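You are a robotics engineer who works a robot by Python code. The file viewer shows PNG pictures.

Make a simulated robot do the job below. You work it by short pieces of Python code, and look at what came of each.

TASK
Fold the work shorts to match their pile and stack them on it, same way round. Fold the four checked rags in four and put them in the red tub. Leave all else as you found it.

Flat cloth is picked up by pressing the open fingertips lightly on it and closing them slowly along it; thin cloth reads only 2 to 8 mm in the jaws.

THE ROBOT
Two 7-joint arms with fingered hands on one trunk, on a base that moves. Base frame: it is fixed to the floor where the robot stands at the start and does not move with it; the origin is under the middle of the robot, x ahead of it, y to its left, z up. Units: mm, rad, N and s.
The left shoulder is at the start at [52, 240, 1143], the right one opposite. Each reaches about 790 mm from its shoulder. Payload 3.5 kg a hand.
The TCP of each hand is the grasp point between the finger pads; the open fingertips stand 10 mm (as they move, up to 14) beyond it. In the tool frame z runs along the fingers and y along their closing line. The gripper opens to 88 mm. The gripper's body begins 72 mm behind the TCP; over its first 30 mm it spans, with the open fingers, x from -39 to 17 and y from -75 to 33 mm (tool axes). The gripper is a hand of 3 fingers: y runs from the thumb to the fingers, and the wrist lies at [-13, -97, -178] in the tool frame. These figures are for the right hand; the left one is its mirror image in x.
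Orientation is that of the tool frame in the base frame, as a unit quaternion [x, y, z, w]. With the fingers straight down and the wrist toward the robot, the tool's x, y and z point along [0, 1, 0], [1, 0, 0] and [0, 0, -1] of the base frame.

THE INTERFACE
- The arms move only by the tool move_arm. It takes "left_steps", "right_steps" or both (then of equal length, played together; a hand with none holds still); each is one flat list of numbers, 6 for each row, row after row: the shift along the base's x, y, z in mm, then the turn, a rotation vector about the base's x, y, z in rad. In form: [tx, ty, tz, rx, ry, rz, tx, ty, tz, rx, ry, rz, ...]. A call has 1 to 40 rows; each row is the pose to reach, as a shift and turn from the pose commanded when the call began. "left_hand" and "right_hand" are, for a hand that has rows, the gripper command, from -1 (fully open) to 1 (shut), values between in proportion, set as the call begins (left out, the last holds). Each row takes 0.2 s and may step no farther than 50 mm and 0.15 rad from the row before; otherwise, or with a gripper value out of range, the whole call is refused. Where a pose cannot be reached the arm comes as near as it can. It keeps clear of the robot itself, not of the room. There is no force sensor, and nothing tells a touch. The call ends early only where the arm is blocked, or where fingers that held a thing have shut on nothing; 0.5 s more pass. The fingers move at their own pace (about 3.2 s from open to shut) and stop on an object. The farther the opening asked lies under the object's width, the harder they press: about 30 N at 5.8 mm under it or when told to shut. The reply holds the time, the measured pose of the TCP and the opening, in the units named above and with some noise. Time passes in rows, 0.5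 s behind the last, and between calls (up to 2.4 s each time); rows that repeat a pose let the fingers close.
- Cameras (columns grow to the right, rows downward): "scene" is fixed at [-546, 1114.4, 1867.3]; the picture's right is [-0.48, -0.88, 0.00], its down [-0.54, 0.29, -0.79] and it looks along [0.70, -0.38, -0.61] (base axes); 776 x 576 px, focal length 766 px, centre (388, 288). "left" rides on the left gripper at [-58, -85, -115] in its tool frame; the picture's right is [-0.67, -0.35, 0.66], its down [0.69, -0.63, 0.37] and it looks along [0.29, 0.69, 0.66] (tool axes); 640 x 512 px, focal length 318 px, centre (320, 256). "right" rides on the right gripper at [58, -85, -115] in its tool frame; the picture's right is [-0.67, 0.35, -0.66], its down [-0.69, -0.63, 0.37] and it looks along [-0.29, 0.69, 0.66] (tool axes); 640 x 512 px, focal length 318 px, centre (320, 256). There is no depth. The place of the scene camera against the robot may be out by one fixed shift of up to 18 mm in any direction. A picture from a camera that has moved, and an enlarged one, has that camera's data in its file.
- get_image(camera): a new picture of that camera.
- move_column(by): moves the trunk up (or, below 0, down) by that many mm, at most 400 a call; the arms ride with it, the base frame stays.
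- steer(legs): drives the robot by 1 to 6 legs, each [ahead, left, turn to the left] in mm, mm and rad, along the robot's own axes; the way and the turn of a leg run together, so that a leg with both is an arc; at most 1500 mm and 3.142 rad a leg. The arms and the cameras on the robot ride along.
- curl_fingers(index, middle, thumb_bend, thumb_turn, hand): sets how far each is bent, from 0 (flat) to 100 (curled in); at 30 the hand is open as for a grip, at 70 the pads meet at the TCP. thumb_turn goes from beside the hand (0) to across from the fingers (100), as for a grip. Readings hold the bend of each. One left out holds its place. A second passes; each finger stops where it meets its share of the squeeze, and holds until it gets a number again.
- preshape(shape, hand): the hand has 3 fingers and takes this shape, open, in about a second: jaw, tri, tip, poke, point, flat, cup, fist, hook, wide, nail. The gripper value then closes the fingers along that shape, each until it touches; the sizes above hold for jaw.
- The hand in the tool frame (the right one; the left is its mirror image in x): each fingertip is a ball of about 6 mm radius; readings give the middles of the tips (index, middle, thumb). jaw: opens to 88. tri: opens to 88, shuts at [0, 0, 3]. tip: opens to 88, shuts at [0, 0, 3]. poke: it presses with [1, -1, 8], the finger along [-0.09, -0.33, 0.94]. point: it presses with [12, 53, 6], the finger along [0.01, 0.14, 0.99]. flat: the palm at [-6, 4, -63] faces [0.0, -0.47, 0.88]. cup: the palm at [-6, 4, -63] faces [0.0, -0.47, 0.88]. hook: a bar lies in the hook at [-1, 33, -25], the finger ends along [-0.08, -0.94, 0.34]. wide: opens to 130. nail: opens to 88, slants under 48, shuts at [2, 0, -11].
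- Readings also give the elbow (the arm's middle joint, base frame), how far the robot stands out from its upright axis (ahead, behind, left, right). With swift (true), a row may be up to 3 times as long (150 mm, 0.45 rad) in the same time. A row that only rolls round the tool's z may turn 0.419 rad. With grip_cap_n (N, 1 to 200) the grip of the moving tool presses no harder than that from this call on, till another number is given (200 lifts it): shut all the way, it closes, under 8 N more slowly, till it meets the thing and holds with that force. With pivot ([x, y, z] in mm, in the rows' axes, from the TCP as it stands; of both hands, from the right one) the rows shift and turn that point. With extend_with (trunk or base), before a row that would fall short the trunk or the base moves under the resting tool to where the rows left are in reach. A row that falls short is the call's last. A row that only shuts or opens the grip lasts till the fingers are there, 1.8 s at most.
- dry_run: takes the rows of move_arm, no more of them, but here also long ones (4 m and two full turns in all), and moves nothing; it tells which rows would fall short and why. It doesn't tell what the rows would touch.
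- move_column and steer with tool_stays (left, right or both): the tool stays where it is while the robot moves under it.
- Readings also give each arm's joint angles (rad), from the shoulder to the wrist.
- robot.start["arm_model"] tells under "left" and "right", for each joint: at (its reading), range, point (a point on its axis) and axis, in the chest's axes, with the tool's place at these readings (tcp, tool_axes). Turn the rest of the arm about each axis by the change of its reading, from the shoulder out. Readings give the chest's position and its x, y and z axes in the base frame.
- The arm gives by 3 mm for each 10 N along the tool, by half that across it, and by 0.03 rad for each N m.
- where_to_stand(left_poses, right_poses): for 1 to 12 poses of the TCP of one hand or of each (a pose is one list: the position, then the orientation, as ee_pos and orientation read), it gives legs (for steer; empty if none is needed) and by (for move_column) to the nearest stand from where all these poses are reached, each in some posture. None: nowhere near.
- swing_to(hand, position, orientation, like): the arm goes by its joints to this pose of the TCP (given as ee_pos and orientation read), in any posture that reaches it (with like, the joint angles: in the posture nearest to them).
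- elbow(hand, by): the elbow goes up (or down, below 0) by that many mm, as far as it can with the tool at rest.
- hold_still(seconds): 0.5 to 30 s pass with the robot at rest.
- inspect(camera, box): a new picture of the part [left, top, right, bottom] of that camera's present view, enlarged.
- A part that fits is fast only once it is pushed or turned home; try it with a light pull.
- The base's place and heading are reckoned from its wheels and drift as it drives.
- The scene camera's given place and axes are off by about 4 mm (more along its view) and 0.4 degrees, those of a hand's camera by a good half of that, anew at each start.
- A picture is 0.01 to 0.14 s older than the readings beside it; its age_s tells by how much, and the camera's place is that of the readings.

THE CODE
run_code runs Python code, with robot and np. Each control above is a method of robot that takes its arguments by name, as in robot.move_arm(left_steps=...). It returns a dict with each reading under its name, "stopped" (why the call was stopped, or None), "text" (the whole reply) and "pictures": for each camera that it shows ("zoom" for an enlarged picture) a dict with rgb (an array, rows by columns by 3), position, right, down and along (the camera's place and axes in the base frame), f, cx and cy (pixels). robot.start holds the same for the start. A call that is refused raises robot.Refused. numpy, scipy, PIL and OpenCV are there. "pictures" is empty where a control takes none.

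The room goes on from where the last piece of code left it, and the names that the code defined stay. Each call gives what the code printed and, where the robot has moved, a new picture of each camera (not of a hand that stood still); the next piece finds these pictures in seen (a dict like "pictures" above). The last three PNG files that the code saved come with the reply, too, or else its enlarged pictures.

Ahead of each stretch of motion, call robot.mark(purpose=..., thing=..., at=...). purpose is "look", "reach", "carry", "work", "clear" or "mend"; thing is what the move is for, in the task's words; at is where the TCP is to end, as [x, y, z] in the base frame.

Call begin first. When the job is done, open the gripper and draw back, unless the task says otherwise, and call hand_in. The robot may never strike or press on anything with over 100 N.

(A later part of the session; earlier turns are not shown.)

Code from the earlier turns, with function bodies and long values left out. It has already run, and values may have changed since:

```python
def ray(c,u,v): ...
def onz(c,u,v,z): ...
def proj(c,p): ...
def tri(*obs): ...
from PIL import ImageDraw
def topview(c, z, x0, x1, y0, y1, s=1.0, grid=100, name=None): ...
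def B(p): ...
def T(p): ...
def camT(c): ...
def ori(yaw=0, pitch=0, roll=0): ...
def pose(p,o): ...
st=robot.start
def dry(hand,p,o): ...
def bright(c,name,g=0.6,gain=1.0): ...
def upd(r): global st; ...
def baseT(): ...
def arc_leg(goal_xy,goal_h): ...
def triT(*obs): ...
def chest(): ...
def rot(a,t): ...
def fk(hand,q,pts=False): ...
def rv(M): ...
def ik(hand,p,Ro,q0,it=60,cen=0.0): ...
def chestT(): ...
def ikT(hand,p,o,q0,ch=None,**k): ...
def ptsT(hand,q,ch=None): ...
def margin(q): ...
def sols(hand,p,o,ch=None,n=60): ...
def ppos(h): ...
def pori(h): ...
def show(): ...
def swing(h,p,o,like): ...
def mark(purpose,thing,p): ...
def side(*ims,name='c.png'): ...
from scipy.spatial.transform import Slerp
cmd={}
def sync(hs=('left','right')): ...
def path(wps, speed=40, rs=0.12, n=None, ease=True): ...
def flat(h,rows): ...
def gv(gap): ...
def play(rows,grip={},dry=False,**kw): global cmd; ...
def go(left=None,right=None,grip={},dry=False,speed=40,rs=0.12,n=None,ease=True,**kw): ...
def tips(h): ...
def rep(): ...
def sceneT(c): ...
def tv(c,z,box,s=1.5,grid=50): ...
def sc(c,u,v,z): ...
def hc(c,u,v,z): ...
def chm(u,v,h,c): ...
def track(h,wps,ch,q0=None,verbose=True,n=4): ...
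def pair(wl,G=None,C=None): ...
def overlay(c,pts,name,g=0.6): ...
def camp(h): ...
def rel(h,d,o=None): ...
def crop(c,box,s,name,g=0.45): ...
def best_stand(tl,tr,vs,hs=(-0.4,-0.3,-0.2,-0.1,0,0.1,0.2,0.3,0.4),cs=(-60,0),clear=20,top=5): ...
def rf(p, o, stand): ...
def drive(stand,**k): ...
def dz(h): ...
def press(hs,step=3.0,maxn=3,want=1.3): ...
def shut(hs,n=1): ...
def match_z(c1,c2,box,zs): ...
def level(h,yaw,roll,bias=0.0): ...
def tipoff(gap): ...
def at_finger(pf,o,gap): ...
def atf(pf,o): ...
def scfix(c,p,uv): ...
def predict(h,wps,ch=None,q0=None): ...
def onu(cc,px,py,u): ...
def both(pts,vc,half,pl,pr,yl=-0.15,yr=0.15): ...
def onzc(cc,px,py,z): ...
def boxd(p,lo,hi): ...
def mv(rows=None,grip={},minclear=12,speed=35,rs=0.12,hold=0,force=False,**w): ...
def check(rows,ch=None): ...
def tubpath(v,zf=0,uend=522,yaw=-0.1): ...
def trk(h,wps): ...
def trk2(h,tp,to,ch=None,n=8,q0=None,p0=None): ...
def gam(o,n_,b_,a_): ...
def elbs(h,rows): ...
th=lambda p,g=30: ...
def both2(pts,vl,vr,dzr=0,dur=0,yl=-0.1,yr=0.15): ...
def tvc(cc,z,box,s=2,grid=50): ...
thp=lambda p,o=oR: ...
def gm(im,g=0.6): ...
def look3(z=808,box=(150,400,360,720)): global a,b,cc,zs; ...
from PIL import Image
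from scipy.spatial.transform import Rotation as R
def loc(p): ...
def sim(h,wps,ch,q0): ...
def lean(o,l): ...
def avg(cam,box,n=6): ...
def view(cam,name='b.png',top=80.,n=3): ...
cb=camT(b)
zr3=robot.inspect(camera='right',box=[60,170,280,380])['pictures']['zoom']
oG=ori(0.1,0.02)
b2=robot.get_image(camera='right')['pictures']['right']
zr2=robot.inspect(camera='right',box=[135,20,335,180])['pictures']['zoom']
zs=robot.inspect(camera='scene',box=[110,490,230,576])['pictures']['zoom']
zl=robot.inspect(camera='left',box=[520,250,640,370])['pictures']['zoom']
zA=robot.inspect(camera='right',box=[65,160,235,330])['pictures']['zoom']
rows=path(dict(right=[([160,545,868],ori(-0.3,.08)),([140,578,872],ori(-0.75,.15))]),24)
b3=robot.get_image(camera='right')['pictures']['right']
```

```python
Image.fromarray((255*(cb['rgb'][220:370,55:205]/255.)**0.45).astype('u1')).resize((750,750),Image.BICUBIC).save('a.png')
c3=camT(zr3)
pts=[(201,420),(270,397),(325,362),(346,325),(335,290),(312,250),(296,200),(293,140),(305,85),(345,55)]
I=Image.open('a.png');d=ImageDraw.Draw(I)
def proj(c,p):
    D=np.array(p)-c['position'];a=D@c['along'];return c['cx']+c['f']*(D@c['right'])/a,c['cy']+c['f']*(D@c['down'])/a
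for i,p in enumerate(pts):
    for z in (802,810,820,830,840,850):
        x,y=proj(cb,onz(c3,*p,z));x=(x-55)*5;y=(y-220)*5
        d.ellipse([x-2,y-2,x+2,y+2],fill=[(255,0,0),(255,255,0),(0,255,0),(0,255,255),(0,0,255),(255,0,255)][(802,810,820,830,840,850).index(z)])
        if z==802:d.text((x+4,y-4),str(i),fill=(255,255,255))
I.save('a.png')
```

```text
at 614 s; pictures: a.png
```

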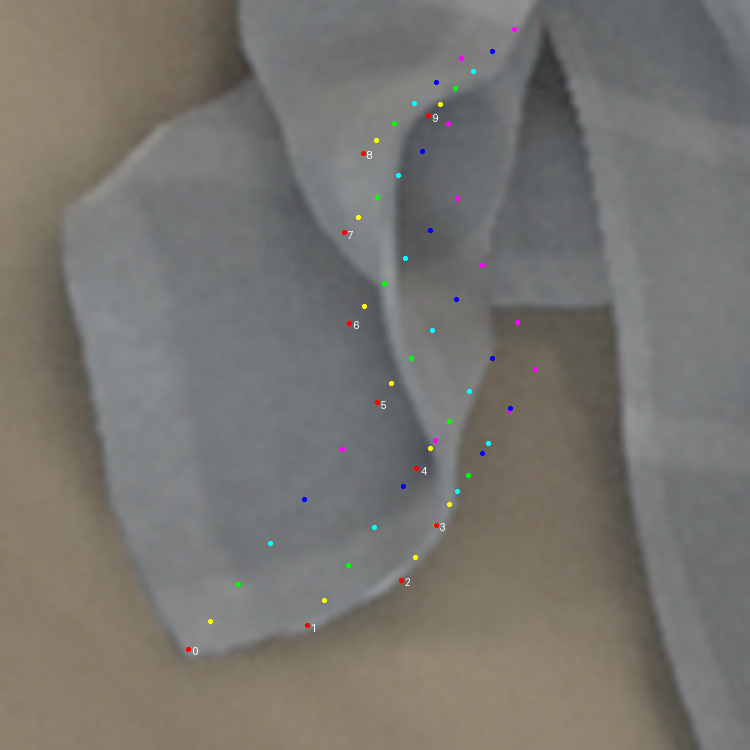

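```python
zrB=robot.inspect(camera='right',box=[135,20,335,180])['pictures']['zoom']
cs=sceneT(zs);cs['position']=cs['position']+[3,-8,5];cl=camT(zl);cr=camT(zrB)
for n,s_,l_,r_ in [('fold pt',(312,315),(402,184),(482,274)),('stripe at hem',(405,445),(572,275),(340,318)),('x',(120,440),(263,305),(300,65)),('x2',(262,568),(448,420),(130,150)),('c1',(360,314),(424,176),None),('c1 fold',(200,213),(227,122),(552,268))]:
    obs=[(cs,*s_),(cl,*l_)]+([(cr,*r_)] if r_ else [])
    print(n,*tri(*obs), tri(*obs[1:]) if r_ else '')
```

```text
fold pt [267.4 611.4 839.7] [1.4, 2.1, 0.7] (array([267.9, 611. , 840.1]), [1.4, 1.4])
stripe at hem [223.5 614.1 837.9] [2.3, 2.8, 0.8] (array([224.2, 613.7, 838.7]), [1.7, 1.7])
x [272.  661.8 835.3] [0.6, 3.0, 2.6] (array([272.3, 661.9, 835.4]), [2.8, 2.8])
x2 [225.1 657.  825.9] [3.2, 2.4, 1.4] (array([226.5, 659. , 824.3]), [0.5, 0.5])
c1 [275.1 597.4 817.6] [1.3, 1.3] 
c1 fold [323.9 611.9 824.6] [1.4, 2.4, 1.1] (array([324.5, 611.6, 824.8]), [1.8, 1.8])
at 614 s; pictures: 964_zoom.png
```

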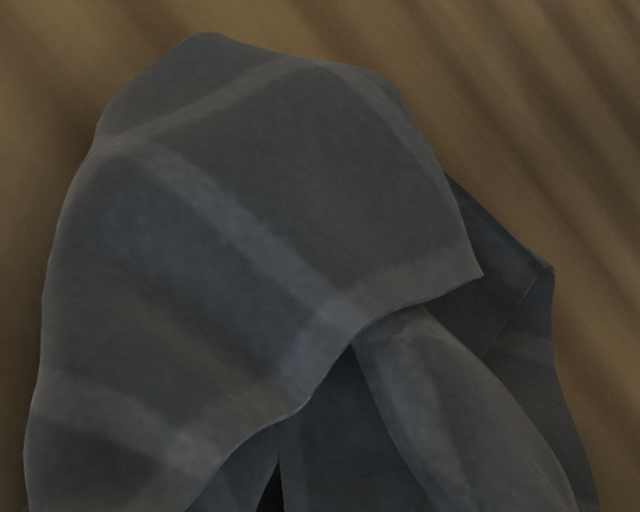

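```python
oG=ori(1.55,0.62)
rows=path(dict(right=[([185,525,875],ori(0.45,.15)),([235,565,885],ori(1.2,.45)),([250,598,856],oG)]),30);print(elbs('right',rows['right'])[::2])
mark('reach','grey checked rag, edge',[250,626,839])
ok=mv(rows,grip={'right':gv(32)})
rep();print(tips('right').round(1))
zr=robot.inspect(camera='right',box=[150,190,400,400])['pictures']['zoom'];bright(zr,'b.png',0.5)
zs=robot.inspect(camera='scene',box=[110,490,230,576])['pictures']['zoom'];bright(zs,'c.png',0.5)
```

```text
[[  66.  209. 1068.]
 [  64.  187. 1087.]
 [  58.  167. 1094.]
 [  54.  156. 1100.]
 [  58.  159. 1112.]
 [  69.  180. 1134.]
 [  81.  217. 1133.]
 [  85.  255. 1107.]]
left cmd z 1180.0 dev [-0.6  0.6  1.8] gap 35.1 [55.0, 55.0, 54.0, 100.0] tips z [1183.  1182.9 1173.6] rot [-5. -0.  3.]
right cmd z 856.0 dev [-2.   0.1  0.7] gap 31.8 [55.0, 56.0, 55.0, 100.0] tips z [866.9 866.8 840.8] rot [-0.  0. 11.]
[[243.8 617.6 866.9]
 [257.4 617.7 866.8]
 [247.7 581.9 840.8]]
at 618 s; pictures: scene, right, b.png, c.png
```

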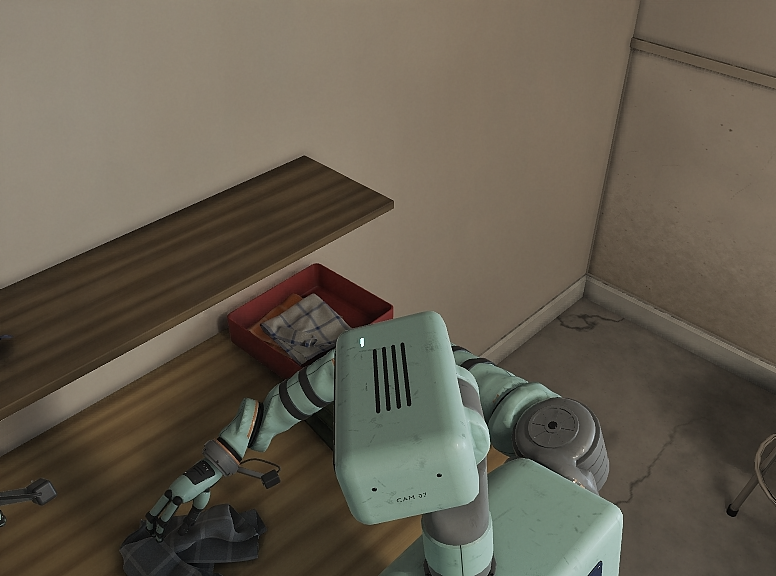

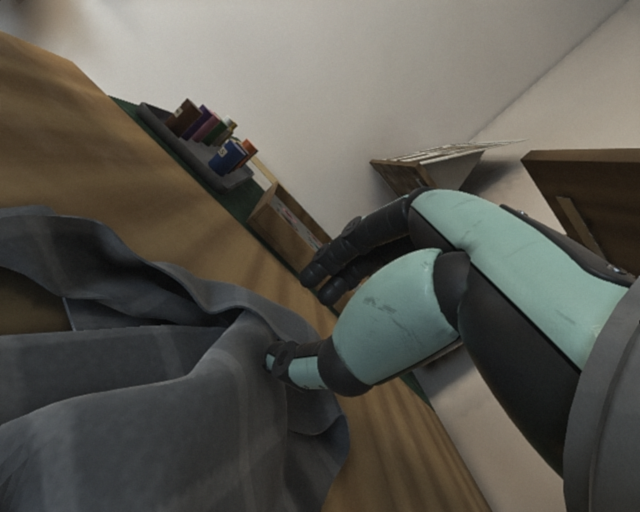

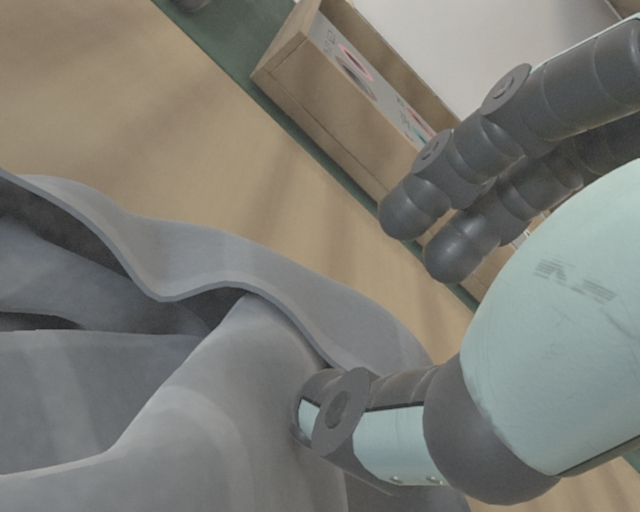

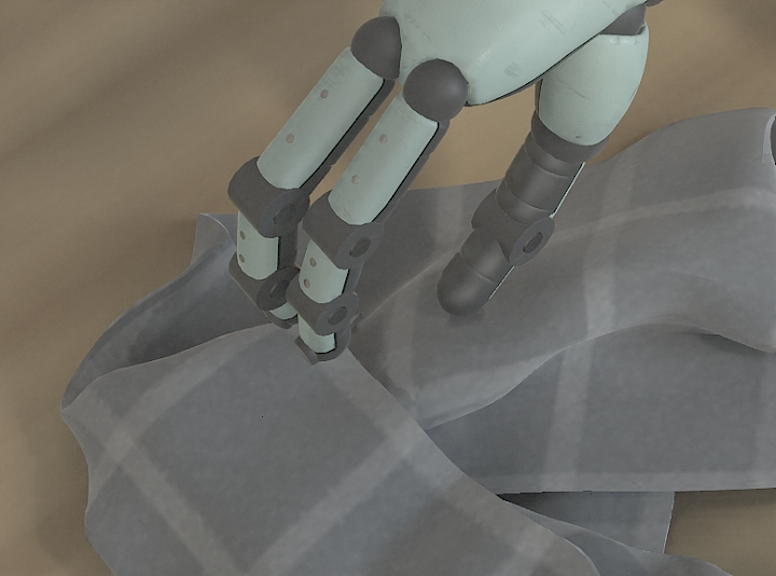

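```python
c_=camT(zr)
def onv(c,px,py,v):
    o,d=ray(c,px,py);return (o+d*(v-o[1])/d[1]).round(0)
for p in [(0,172),(80,222),(130,275),(160,298),(200,292),(245,287),(290,315),(340,370)]:print(p,onv(c_,*p,609),onv(c_,*p,614))
print('flute',[onv(c_,*p,607) for p in [(240,298),(210,335),(290,325),(328,365)]])
```

```text
(0, 172) [179. 609. 820.] [178. 614. 817.]
(80, 222) [195. 609. 822.] [196. 614. 820.]
(130, 275) [209. 609. 820.] [210. 614. 818.]
(160, 298) [217. 609. 821.] [218. 614. 818.]
(200, 292) [222. 609. 827.] [223. 614. 825.]
(245, 287) [227. 609. 834.] [229. 614. 832.]
(290, 315) [238. 609. 836.] [240. 614. 834.]
(340, 370) [255. 609. 834.] [257. 614. 832.]
flute [array([228., 607., 833.]), array([229., 607., 822.]), array([239., 607., 835.]), array([252., 607., 834.])]
at 618 s; pictures: none, as the robot has not moved
```

```python
oG=ori(1.55,0.66)
ok=mv(right=[([247,609,842],oG),([247,612,830],oG)],speed=12,minclear=5)
rep();print(tips('right').round(1))
zr=robot.inspect(camera='right',box=[150,190,400,400])['pictures']['zoom'];bright(zr,'b.png',0.5)
zs=robot.inspect(camera='scene',box=[110,490,230,576])['pictures']['zoom'];bright(zs,'c.png',0.5)
```

```text
left cmd z 1180.0 dev [-0.7  0.5  1.8] gap 35.1 [55.0, 55.0, 54.0, 100.0] tips z [1183.  1182.9 1173.6] rot [-5. -0.  3.]
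right cmd z 830.0 dev [-2.1 -0.   1.2] gap 31.8 [55.0, 56.0, 55.0, 100.0] tips z [842.2 842.1 814.8] rot [3. 4. 1.]
[[240.9 631.  842.2]
 [254.5 631.  842.1]
 [244.5 596.3 814.8]]
at 619 s; pictures: scene, right, b.png, c.png
```

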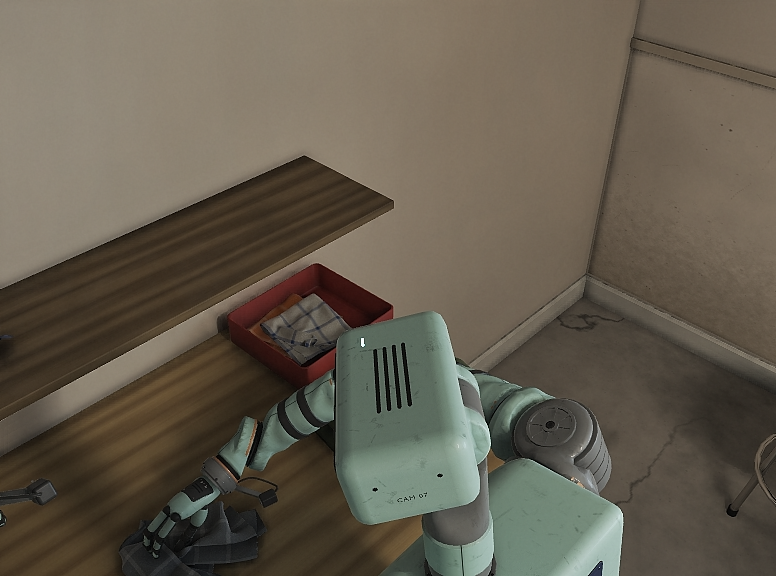

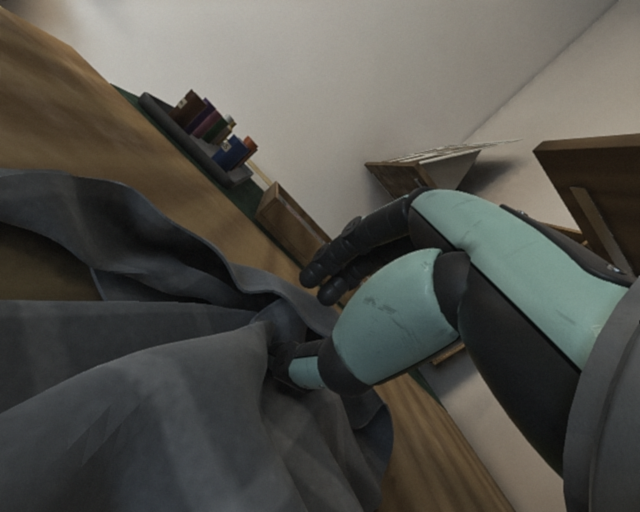

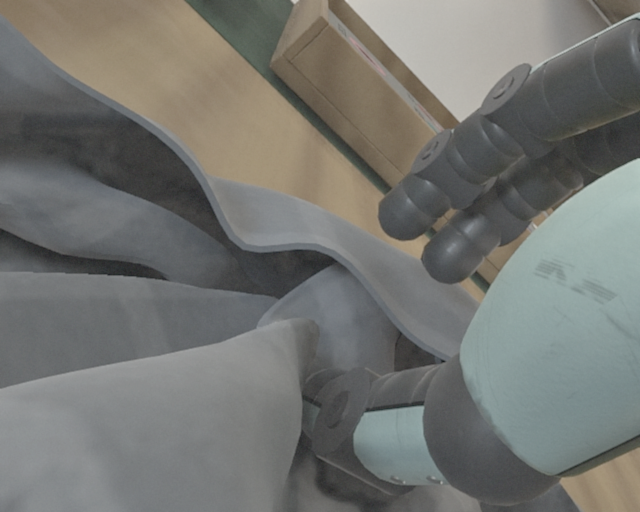

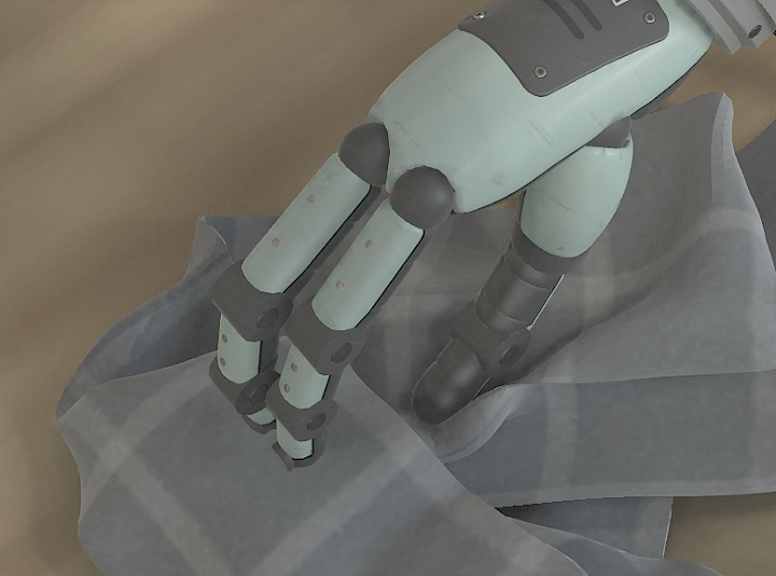

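```python
c2_=camT(zr)
print('dip',tri((c_,160,298),(c2_,243,248)),'apex',tri((c_,245,287),(c2_,325,250)))
for p in [(60,70),(150,125),(205,185),(243,248),(290,247),(330,252),(375,298),(400,330),(450,362)]:print(p,onv(c2_,*p,610),onv(c2_,*p,615))
print('bump',[onv(c2_,*p,610) for p in [(260,322),(340,265),(397,335),(397,365)]])
```

```text
dip (array([216.6, 612.7, 819. ]), [1.1, 1.1]) apex (array([233.6, 634. , 823.1]), [0.4, 0.4])
(60, 70) [172. 610. 823.] [171. 615. 821.]
(150, 125) [188. 610. 826.] [188. 615. 824.]
(205, 185) [202. 610. 824.] [202. 615. 823.]
(243, 248) [215. 610. 820.] [216. 615. 818.]
(290, 247) [221. 610. 826.] [222. 615. 825.]
(330, 252) [227. 610. 831.] [228. 615. 829.]
(375, 298) [240. 610. 830.] [242. 615. 828.]
(400, 330) [248. 610. 828.] [250. 615. 827.]
(450, 362) [261. 610. 830.] [263. 615. 829.]
bump [array([227., 610., 812.]), array([230., 610., 830.]), array([248., 610., 827.]), array([253., 610., 823.])]
at 619 s; pictures: none, as the robot has not moved
```

```python
ok=mv(right=[([252,610,838],oG),([261,613,836],oG),([261,626,834],oG)],speed=8,minclear=5)
rep();print(tips('right').round(1))
zr=robot.inspect(camera='right',box=[190,230,390,400])['pictures']['zoom'];bright(zr,'b.png',0.5)
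zs=robot.inspect(camera='scene',box=[110,490,230,576])['pictures']['zoom'];bright(zs,'c.png',0.5)
zl=robot.inspect(camera='left',box=[520,250,640,370])['pictures']['zoom'];bright(zl,'a.png',0.5)
```

```text
left cmd z 1180.0 dev [-0.6  0.8  1.6] gap 35.1 [55.0, 55.0, 54.0, 100.0] tips z [1182.8 1182.7 1173.4] rot [-5. -0.  3.]
right cmd z 834.0 dev [-2.1 -0.   0.7] gap 31.8 [55.0, 56.0, 55.0, 100.0] tips z [845.7 845.5 818.3] rot [0. 6. 2.]
[[254.9 645.  845.7]
 [268.5 645.1 845.5]
 [258.5 610.2 818.3]]
at 620 s; pictures: scene, right, b.png, c.png, a.png
```

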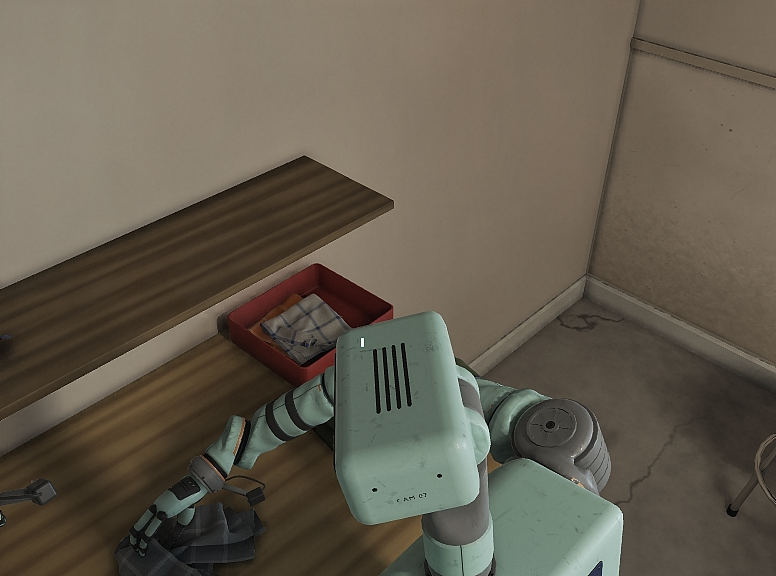

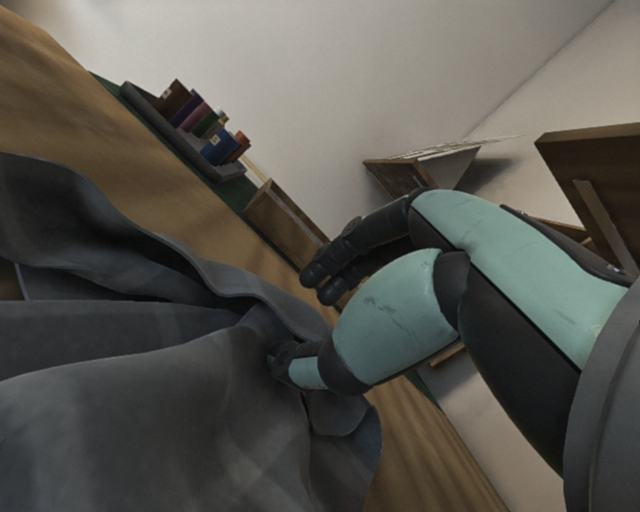

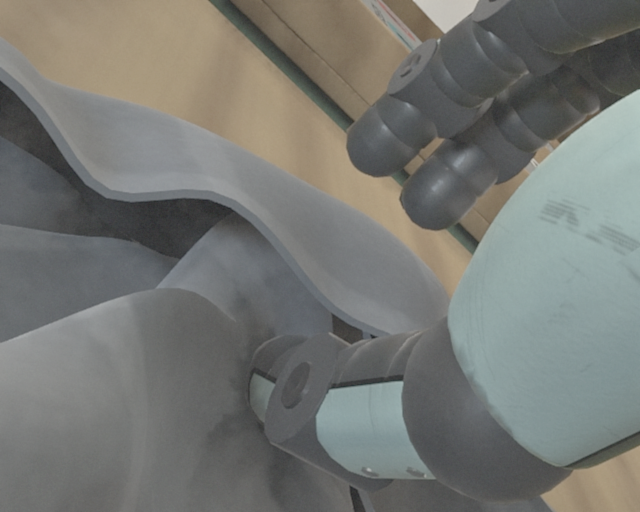

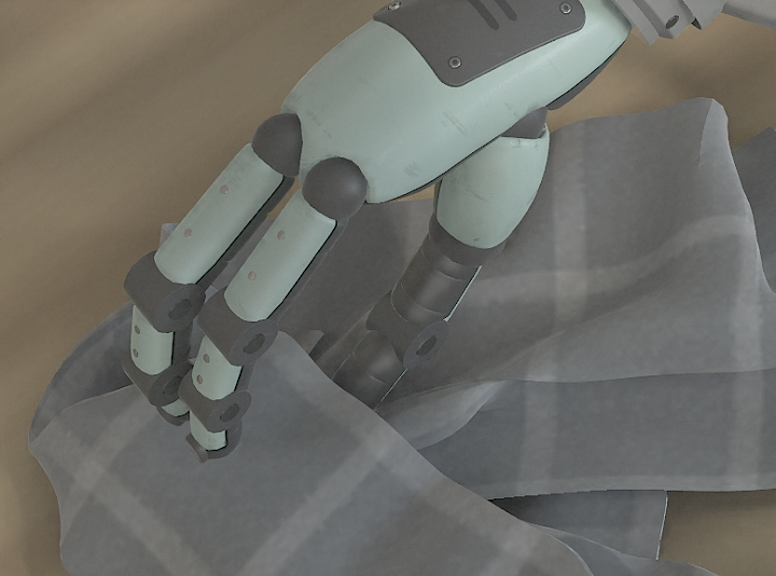

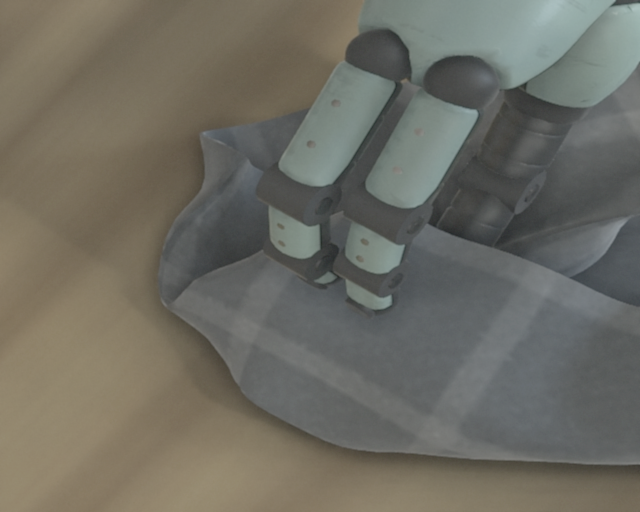

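```python
ok=mv(right=[([264,631,836],oG),([265,637,842],oG)],speed=7,minclear=5)
print(tips('right').round(1))
zr=robot.inspect(camera='right',box=[190,230,390,400])['pictures']['zoom'];bright(zr,'b.png',0.5)
zs=robot.inspect(camera='scene',box=[110,490,230,576])['pictures']['zoom'];bright(zs,'c.png',0.5)
```

```text
[[259.3 656.1 853.4]
 [272.9 656.1 853.3]
 [263.1 620.  826.1]]
at 621 s; pictures: scene, right, b.png, c.png
```

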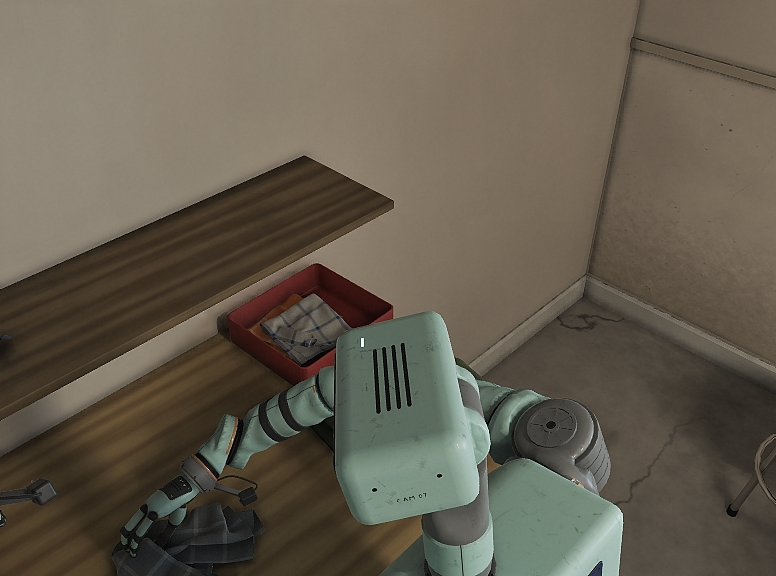

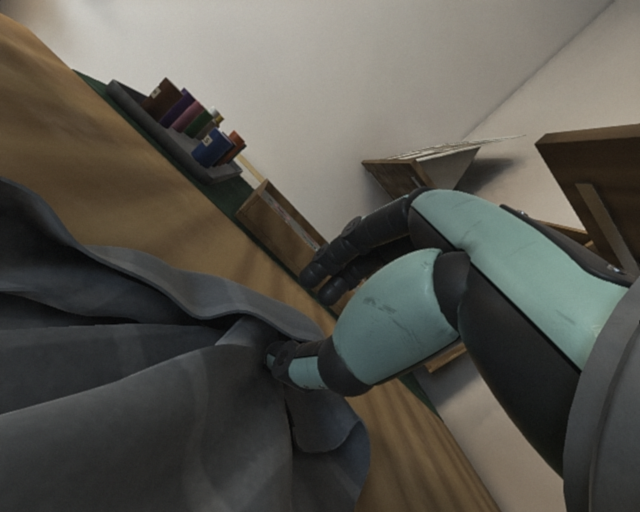

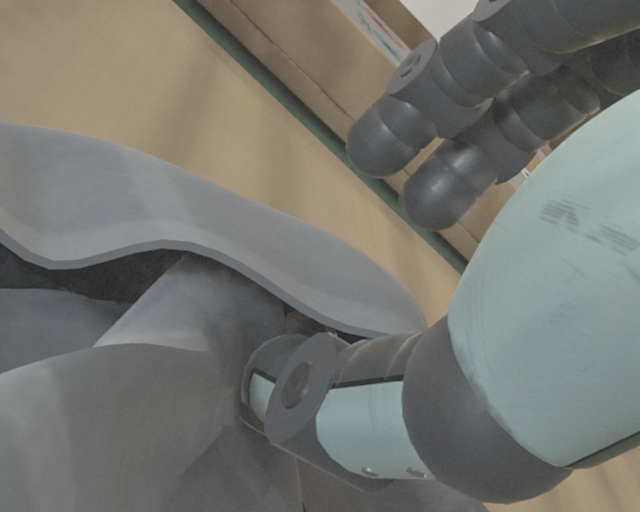

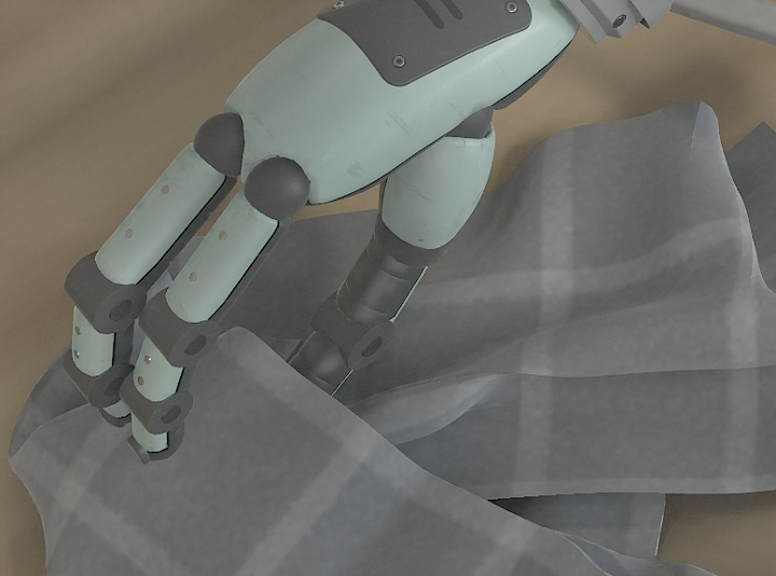

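```python
shut(['right'],n=1)
print(np.array(st['right_fingertips']))
zs=robot.inspect(camera='scene',box=[110,490,230,576])['pictures']['zoom'];bright(zs,'a.png',0.5)
if np.array(st['right_fingertips'])[2,1]<-1:
    mark('carry','grey checked rag',[272,475,1290])
    rows=path(dict(right=[([258,625,900],ori(1.45,.5)),([250,570,1050],ori(0.9,.3)),([262,500,1200],ori(0.2,.2)),([272,475,1290],ori(-0.4,.2))]),36)
    print(elbs('right',rows['right'])[::3])
    ok=mv(rows)
    print(np.array(st['right_fingertips']))
    zs=robot.inspect(camera='scene',box=[60,230,340,500])['pictures']['zoom'];bright(zs,'c.png',0.55)
    b=robot.get_image(camera='right')['pictures']['right'];bright(b,'b.png',0.55)
```

```text
[[ 5.4  2.7  4.4]
 [-8.9  3.3  3.1]
 [-0.5 -9.   4.6]]
[[  87.  286. 1100.]
 [  83.  238. 1218.]
 [  41.  236. 1326.]
 [ -36.  281. 1418.]
 [ -74.  289. 1443.]
 [ -96.  323. 1453.]
 [ -96.  360. 1446.]]
[[ 5.4  1.2  3.4]
 [-8.9  3.3  3.1]
 [-1.3 -9.   3. ]]
at 630 s; pictures: scene, right, a.png, c.png, b.png
```

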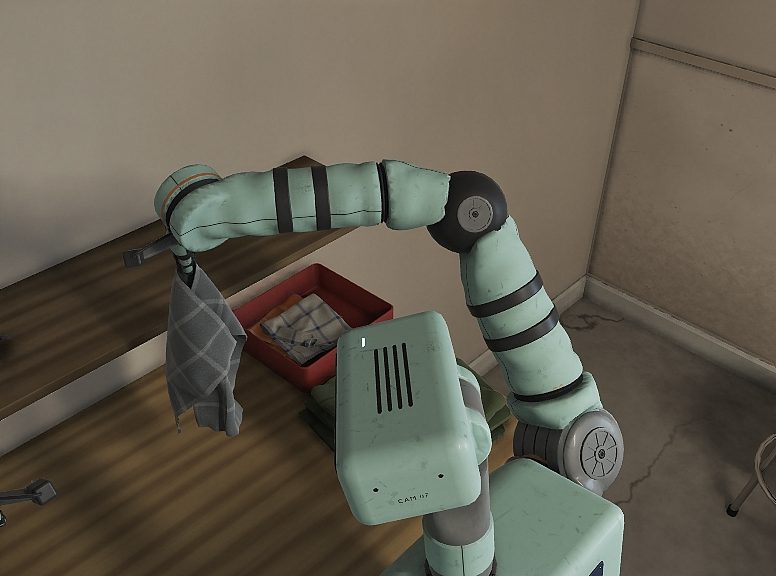

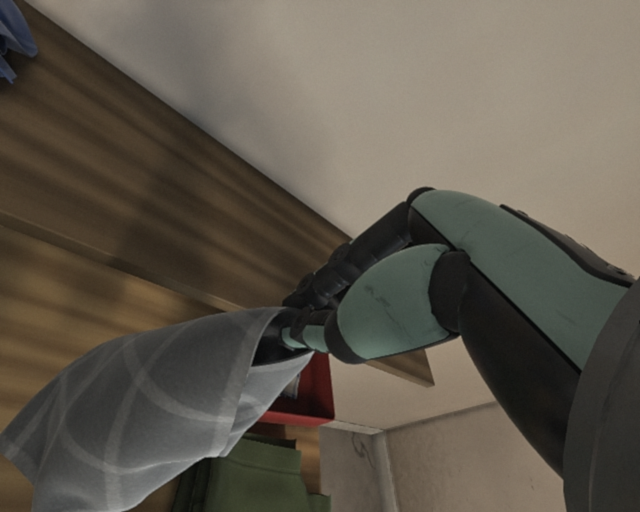

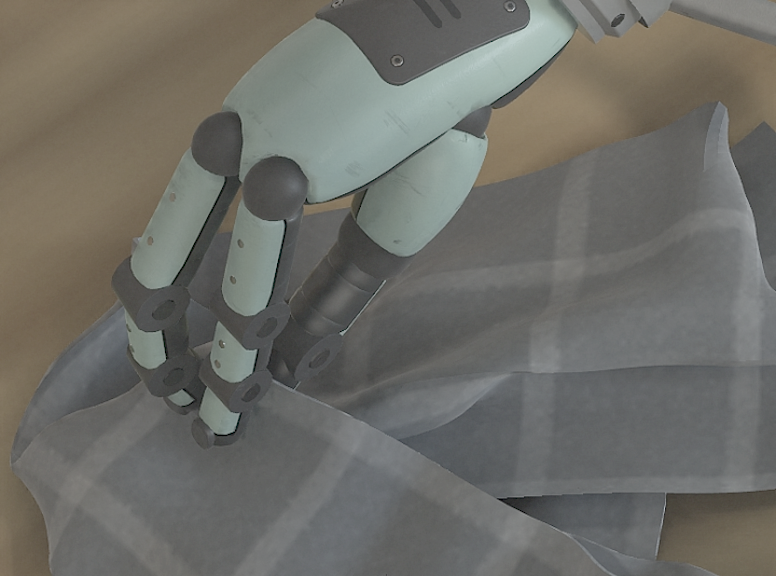

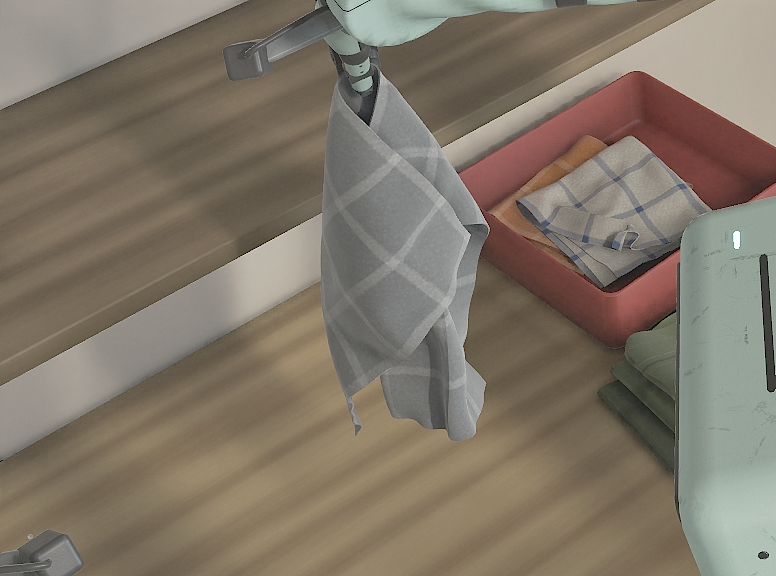

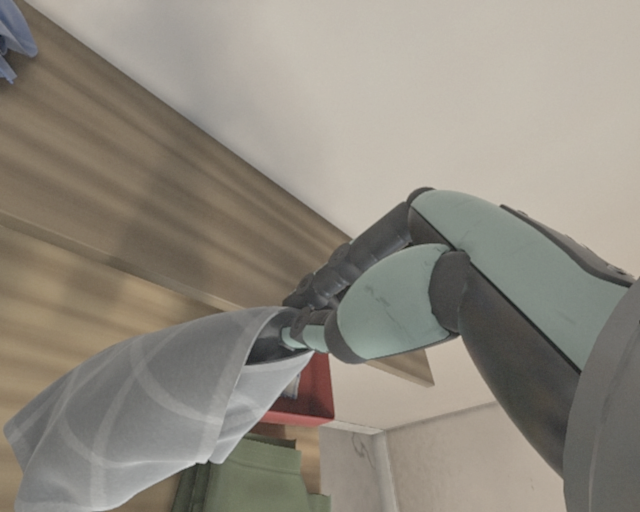

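```python
mark('reach','grey checked rag, corner',[230,540,1010])
ok=mv(left=[([180,730,1135],ori(-.15,.25,-.3)),([165,650,1085],ori(.05,.3,-.55))],speed=34)
zs=robot.inspect(camera='scene',box=[140,310,280,450])['pictures']['zoom'];bright(zs,'c.png',0.55)
a=robot.get_image(camera='left')['pictures']['left'];bright(a,'a.png',0.6)
rep()
```

```text
left cmd z 1085.0 dev [-0.5 -0.6  1.1] gap 35.1 [55.0, 55.0, 54.0, 100.0] tips z [1092.2 1086.3 1076.1] rot [-7.  4. -3.]
right cmd z 1290.0 dev [-1.7  0.4  1.2] gap 0.0 [70.0, 71.0, 70.0, 100.0] tips z [1288.1 1288.8 1286.4] rot [-2. -4.  2.]
at 634 s; pictures: scene, left, c.png, a.png
```

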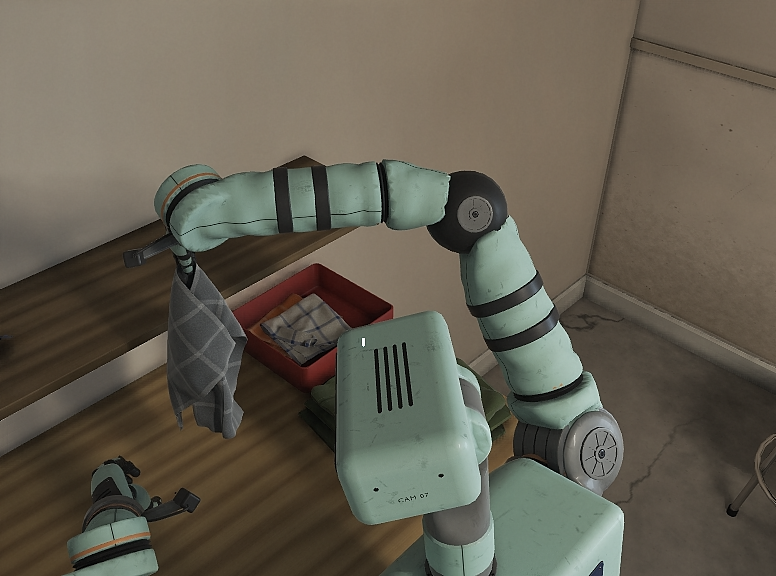

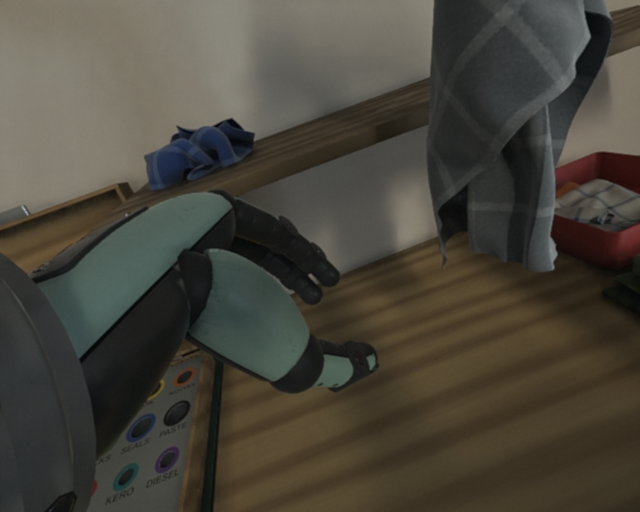

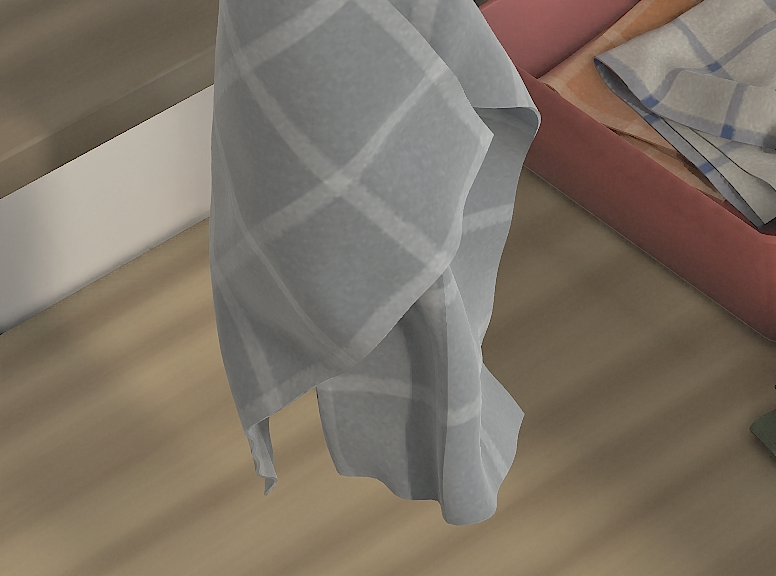

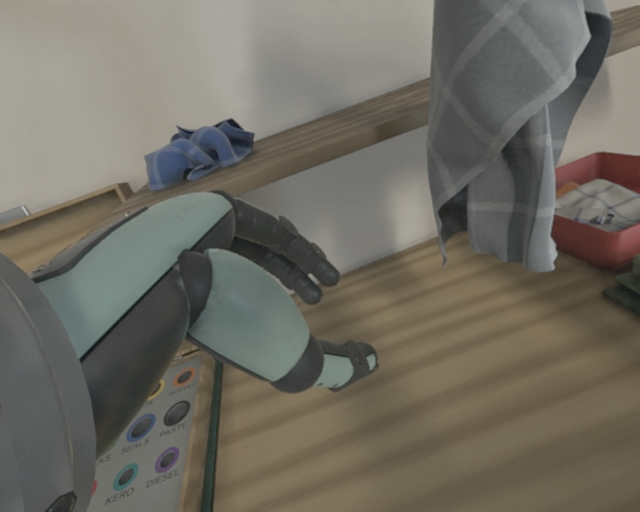

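```python
zs=robot.inspect(camera='scene',box=[155,380,235,440])['pictures']['zoom'];bright(zs,'c.png',0.55)
zl=robot.inspect(camera='left',box=[400,150,560,278])['pictures']['zoom'];bright(zl,'a.png',0.55)
print(camT(zl)['position'])
```

```text
[  44.95  654.09 1184.4 ]
at 634 s; pictures: c.png, a.png
```

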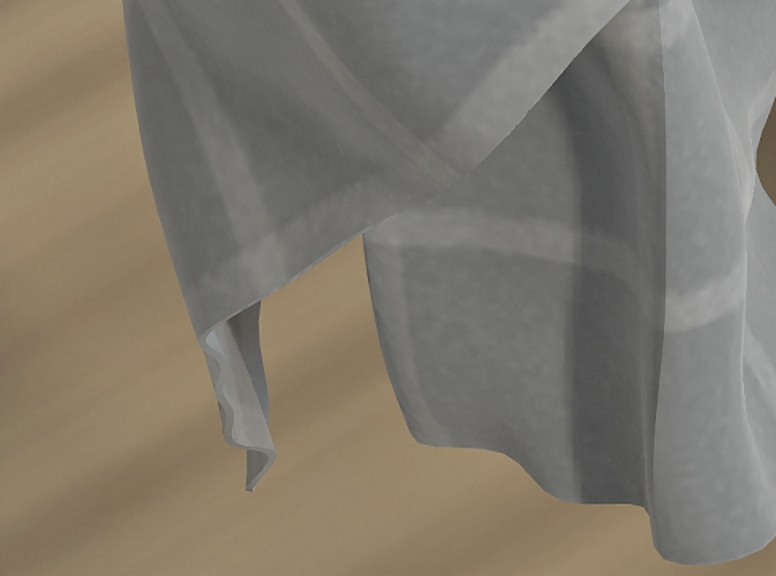

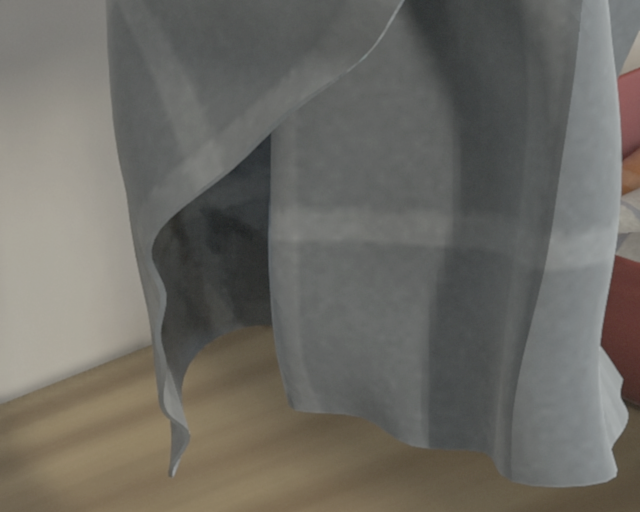

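```python
cs=sceneT(zs);cs['position']=cs['position']+[1,-10,6];cl=camT(zl)
for n,a_,b_ in [('tip',(251,492),(172,477)),('curl',(273,455),(188,438)),('w',(228,440),(163,408)),('bend',(205,340),(153,250)),('stripe',(262,275),(212,163)),('c4?',(417,440),(291,408)),('c4 stripe',(385,225),(288,222)),('flute',(665,558),(512,482))]:
    print(n,*tri((cs,*a_),(cl,*b_)))
```

```text
tip [307.1 516.3 971.9] [0.5, 0.5]
curl [293.8 517.4 992. ] [0.2, 0.2]
w [ 286.   527.2 1009.2] [0.3, 0.3]
bend [ 252.1  542.  1068.8] [0.3, 0.3]
stripe [ 239.1  536.3 1088.1] [0.1, 0.1]
c4? [ 264.8  507.3 1010.6] [0.6, 0.6]
c4 stripe [ 265.7  504.2 1055.4] [0.4, 0.4]
flute [ 218.4  493.4 1009.9] [0.7, 0.7]
at 634 s; pictures: none, as the robot has not moved
```

```python
def oside(psi,e,t,hand='left'):
    z=np.array([np.cos(e)*np.cos(psi),np.cos(e)*np.sin(psi),np.sin(e)]);y0=np.array([-np.sin(psi),np.cos(psi),0]);up=np.cross(z,y0)
    if hand=='right':y0=-y0
    y=np.cos(t)*y0+np.sin(t)*up;return R.from_matrix(np.c_[np.cross(y,z),y,z])
print((oside(-0.04,-0.22,0.46)*ori(1.42,.45,-1.32).inv()).magnitude())
G=np.array([303,516,992])
for e in (-0.2,0,0.2):
  for t in (0,0.25,0.45):
    o=oside(-0.4,e,t);z=o.apply([0,0,1])
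    W=[([190,600,1050],R.from_quat(Slerp([0,1],R.concatenate([cmd['left'][1],o]))(0.5).as_quat())),(G-70*z,o),(G,o)]
    rows=path(dict(left=W),30);w,qe=check(rows);r=robot.dry_run(left_steps=flat('left',rows['left'][:40]))
    print(e,t,len(rows['left']),w,qe['left'][0].round(2),qe['left'][1],r['text'][:60].replace('\n',' '))
```

```text
0.0059411607709670845
-0.2 0 15 [(16, 'left', 'elbow', 'bottles', 8)] [ 0.75 -0.   -0.68  1.66 -0.35 -1.68  3.  ] [-43. 718. 905.] left hand would fall short: row 4 (row 4: the arm would meet
-0.2 0.25 13 [(18, 'left', 'elbow', 'bottles', 8)] [ 0.82  0.15 -0.85  1.66 -0.35 -1.71  3.  ] [-19. 754. 920.] left hand would fall short: row 3 (row 3: the arm would meet
-0.2 0.45 12 [(22, 'left', 'elbow', 'bottles', 8)] [ 0.89  0.26 -0.99  1.66 -0.34 -1.73  3.  ] [  0. 779. 938.] left hand would fall short: row 3 (row 3: joint 4 at its end
0 0 15 [(20, 'left', 'elbow', 'bottles', 8)] [ 0.58 -0.15 -0.56  1.6  -0.84 -1.29  3.  ] [-91. 687. 884.] left hand would fall short: row 2, 3, 4, 5 (row 2: joint 4 a
0 0.25 14 [(18, 'left', 'elbow', 'bottles', 8)] [ 0.63 -0.03 -0.67  1.56 -0.9  -1.33  3.  ] [-72. 718. 886.] left hand would fall short: row 2, 3, 4, 5 (row 2: joint 4 a
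0 0.45 14 [(20, 'left', 'elbow', 'bottles', 8)] [ 0.69  0.08 -0.78  1.53 -0.92 -1.38  3.  ] [-54. 744. 894.] left hand would fall short: row 2, 3, 4, 5, 6 (row 2: joint 
0.2 0 16 [(32, 'left', 'elbow', 'bottles', 8)] [ 0.43 -0.4  -0.31  1.48 -1.55 -0.83  3.  ] [-141.  629.  887.] left hand would fall short: row 3, 4, 5, 13, 14, 15, 16 (row
0.2 0.25 15 [(30, 'left', 'elbow', 'bottles', 8)] [ 0.5  -0.25 -0.43  1.42 -1.57 -0.99  3.  ] [-117.  666.  879.] left hand would fall short: row 2, 3, 4, 5, 6, 12, 13, 14, 1
0.2 0.45 15 [(25, 'left', 'fore', 'table', 12)] [ 0.55 -0.14 -0.53  1.37 -1.57 -1.1   3.  ] [-97. 693. 879.] left hand would fall short: row 2, 3, 4, 5, 6, 7, 9, 12, 13,
at 634 s; pictures: scene
```

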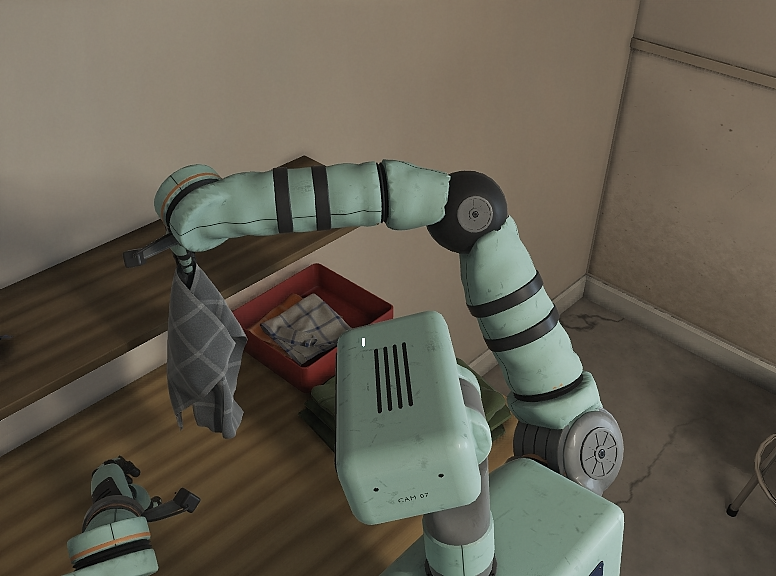

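```python
oL=ori(1.42,.45,-1.32);zL=oL.apply([0,0,1])
G=np.array([282,524,1066]);pre=G-78*zL
Wl=[([175,615,1105],ori(.3,.35,-.75)),([188,570,1105],ori(.75,.4,-1.03)),(pre,ori(1.38,.4,-1.28))]
Wr=[([272,475,1325],ori(-0.25,.2)),([270,473,1358],ori(-0.08,.2)),([270,473,1364],ori(-0.02,.2))]
rows=path(dict(left=Wl,right=Wr),26);print(len(rows['left']),check(rows));print(elbs('left',rows['left'])[::2])
mark('reach','grey checked rag, corner',G)
ok=mv(rows,grip={'left':gv(32)})
rep()
```

```text
12 ([(63, 'left', 'elbow', 'bottles', 7), (238, 'right', 'knuckle', 'shelf', 0)], {'left': (array([ 0.92,  0.  , -0.91,  1.9 , -0.09, -2.55,  3.  ]), array([-10., 704., 936.])), 'right': (array([ 2.63,  0.76, -1.8 ,  1.16,  2.28, -1.57,  1.38]), array([ -40.,  262., 1419.]))})
[[ -48. 1015. 1166.]
 [  -3.  979. 1138.]
 [  38.  922. 1098.]
 [  40.  842. 1008.]
 [  24.  773.  964.]
 [  -2.  717.  940.]]
left cmd z 1083.4 dev [-0.9 -0.4  2. ] gap 33.0 [56.0, 55.0, 54.0, 100.0] tips z [1097.9 1084.6 1076.5] rot [-1.  3.  2.]
right cmd z 1364.0 dev [-1.4 -0.3  0.7] gap 0.0 [70.0, 71.0, 70.0, 100.0] tips z [1361.6 1362.3 1360. ] rot [ 5.  2. -2.]
at 638 s; pictures: scene, right, left
```

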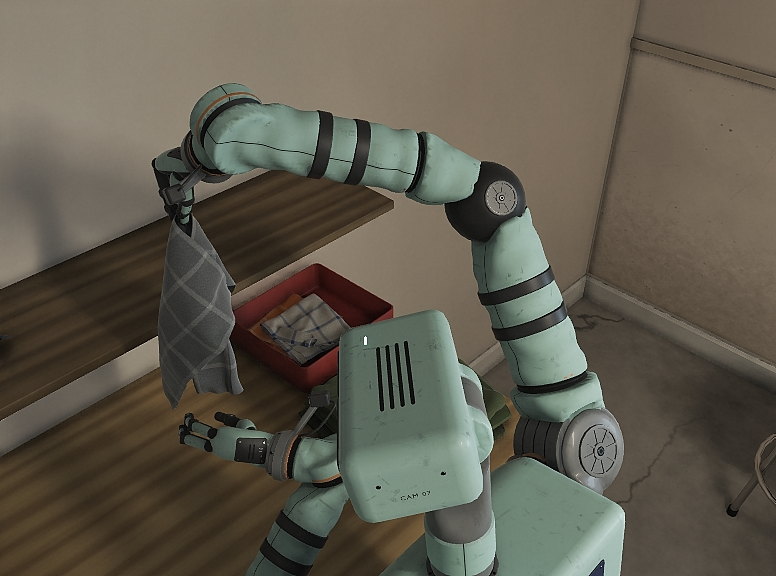

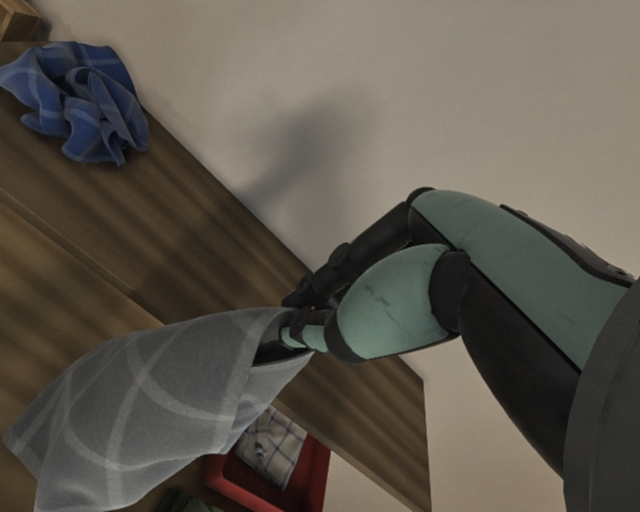

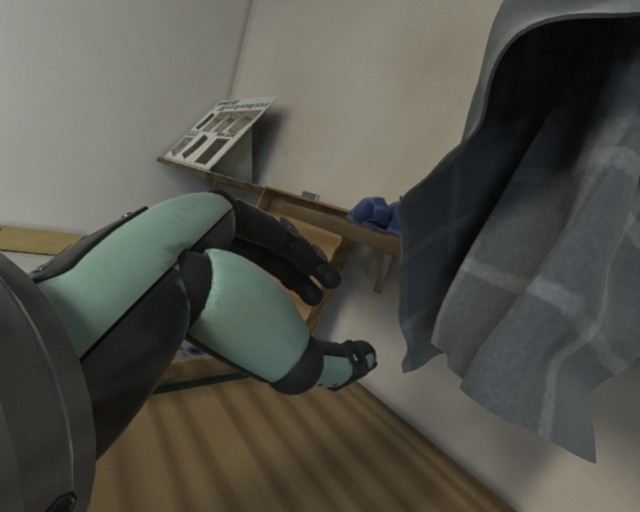

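```python
zblue=robot.inspect(camera='right',box=[0,20,190,190])['pictures']['zoom'];bright(zblue,'b.png',0.6)
zs=robot.inspect(camera='scene',box=[145,350,255,450])['pictures']['zoom'];bright(zs,'c.png',0.55)
zl=robot.inspect(camera='left',box=[300,170,560,400])['pictures']['zoom'];bright(zl,'a.png',0.55)
print(tips('left').round(1))
```

```text
[[ 212.6  544.5 1097.9]
 [ 209.8  550.5 1084.6]
 [ 203.5  506.6 1076.5]]
at 639 s; pictures: b.png, c.png, a.png
```

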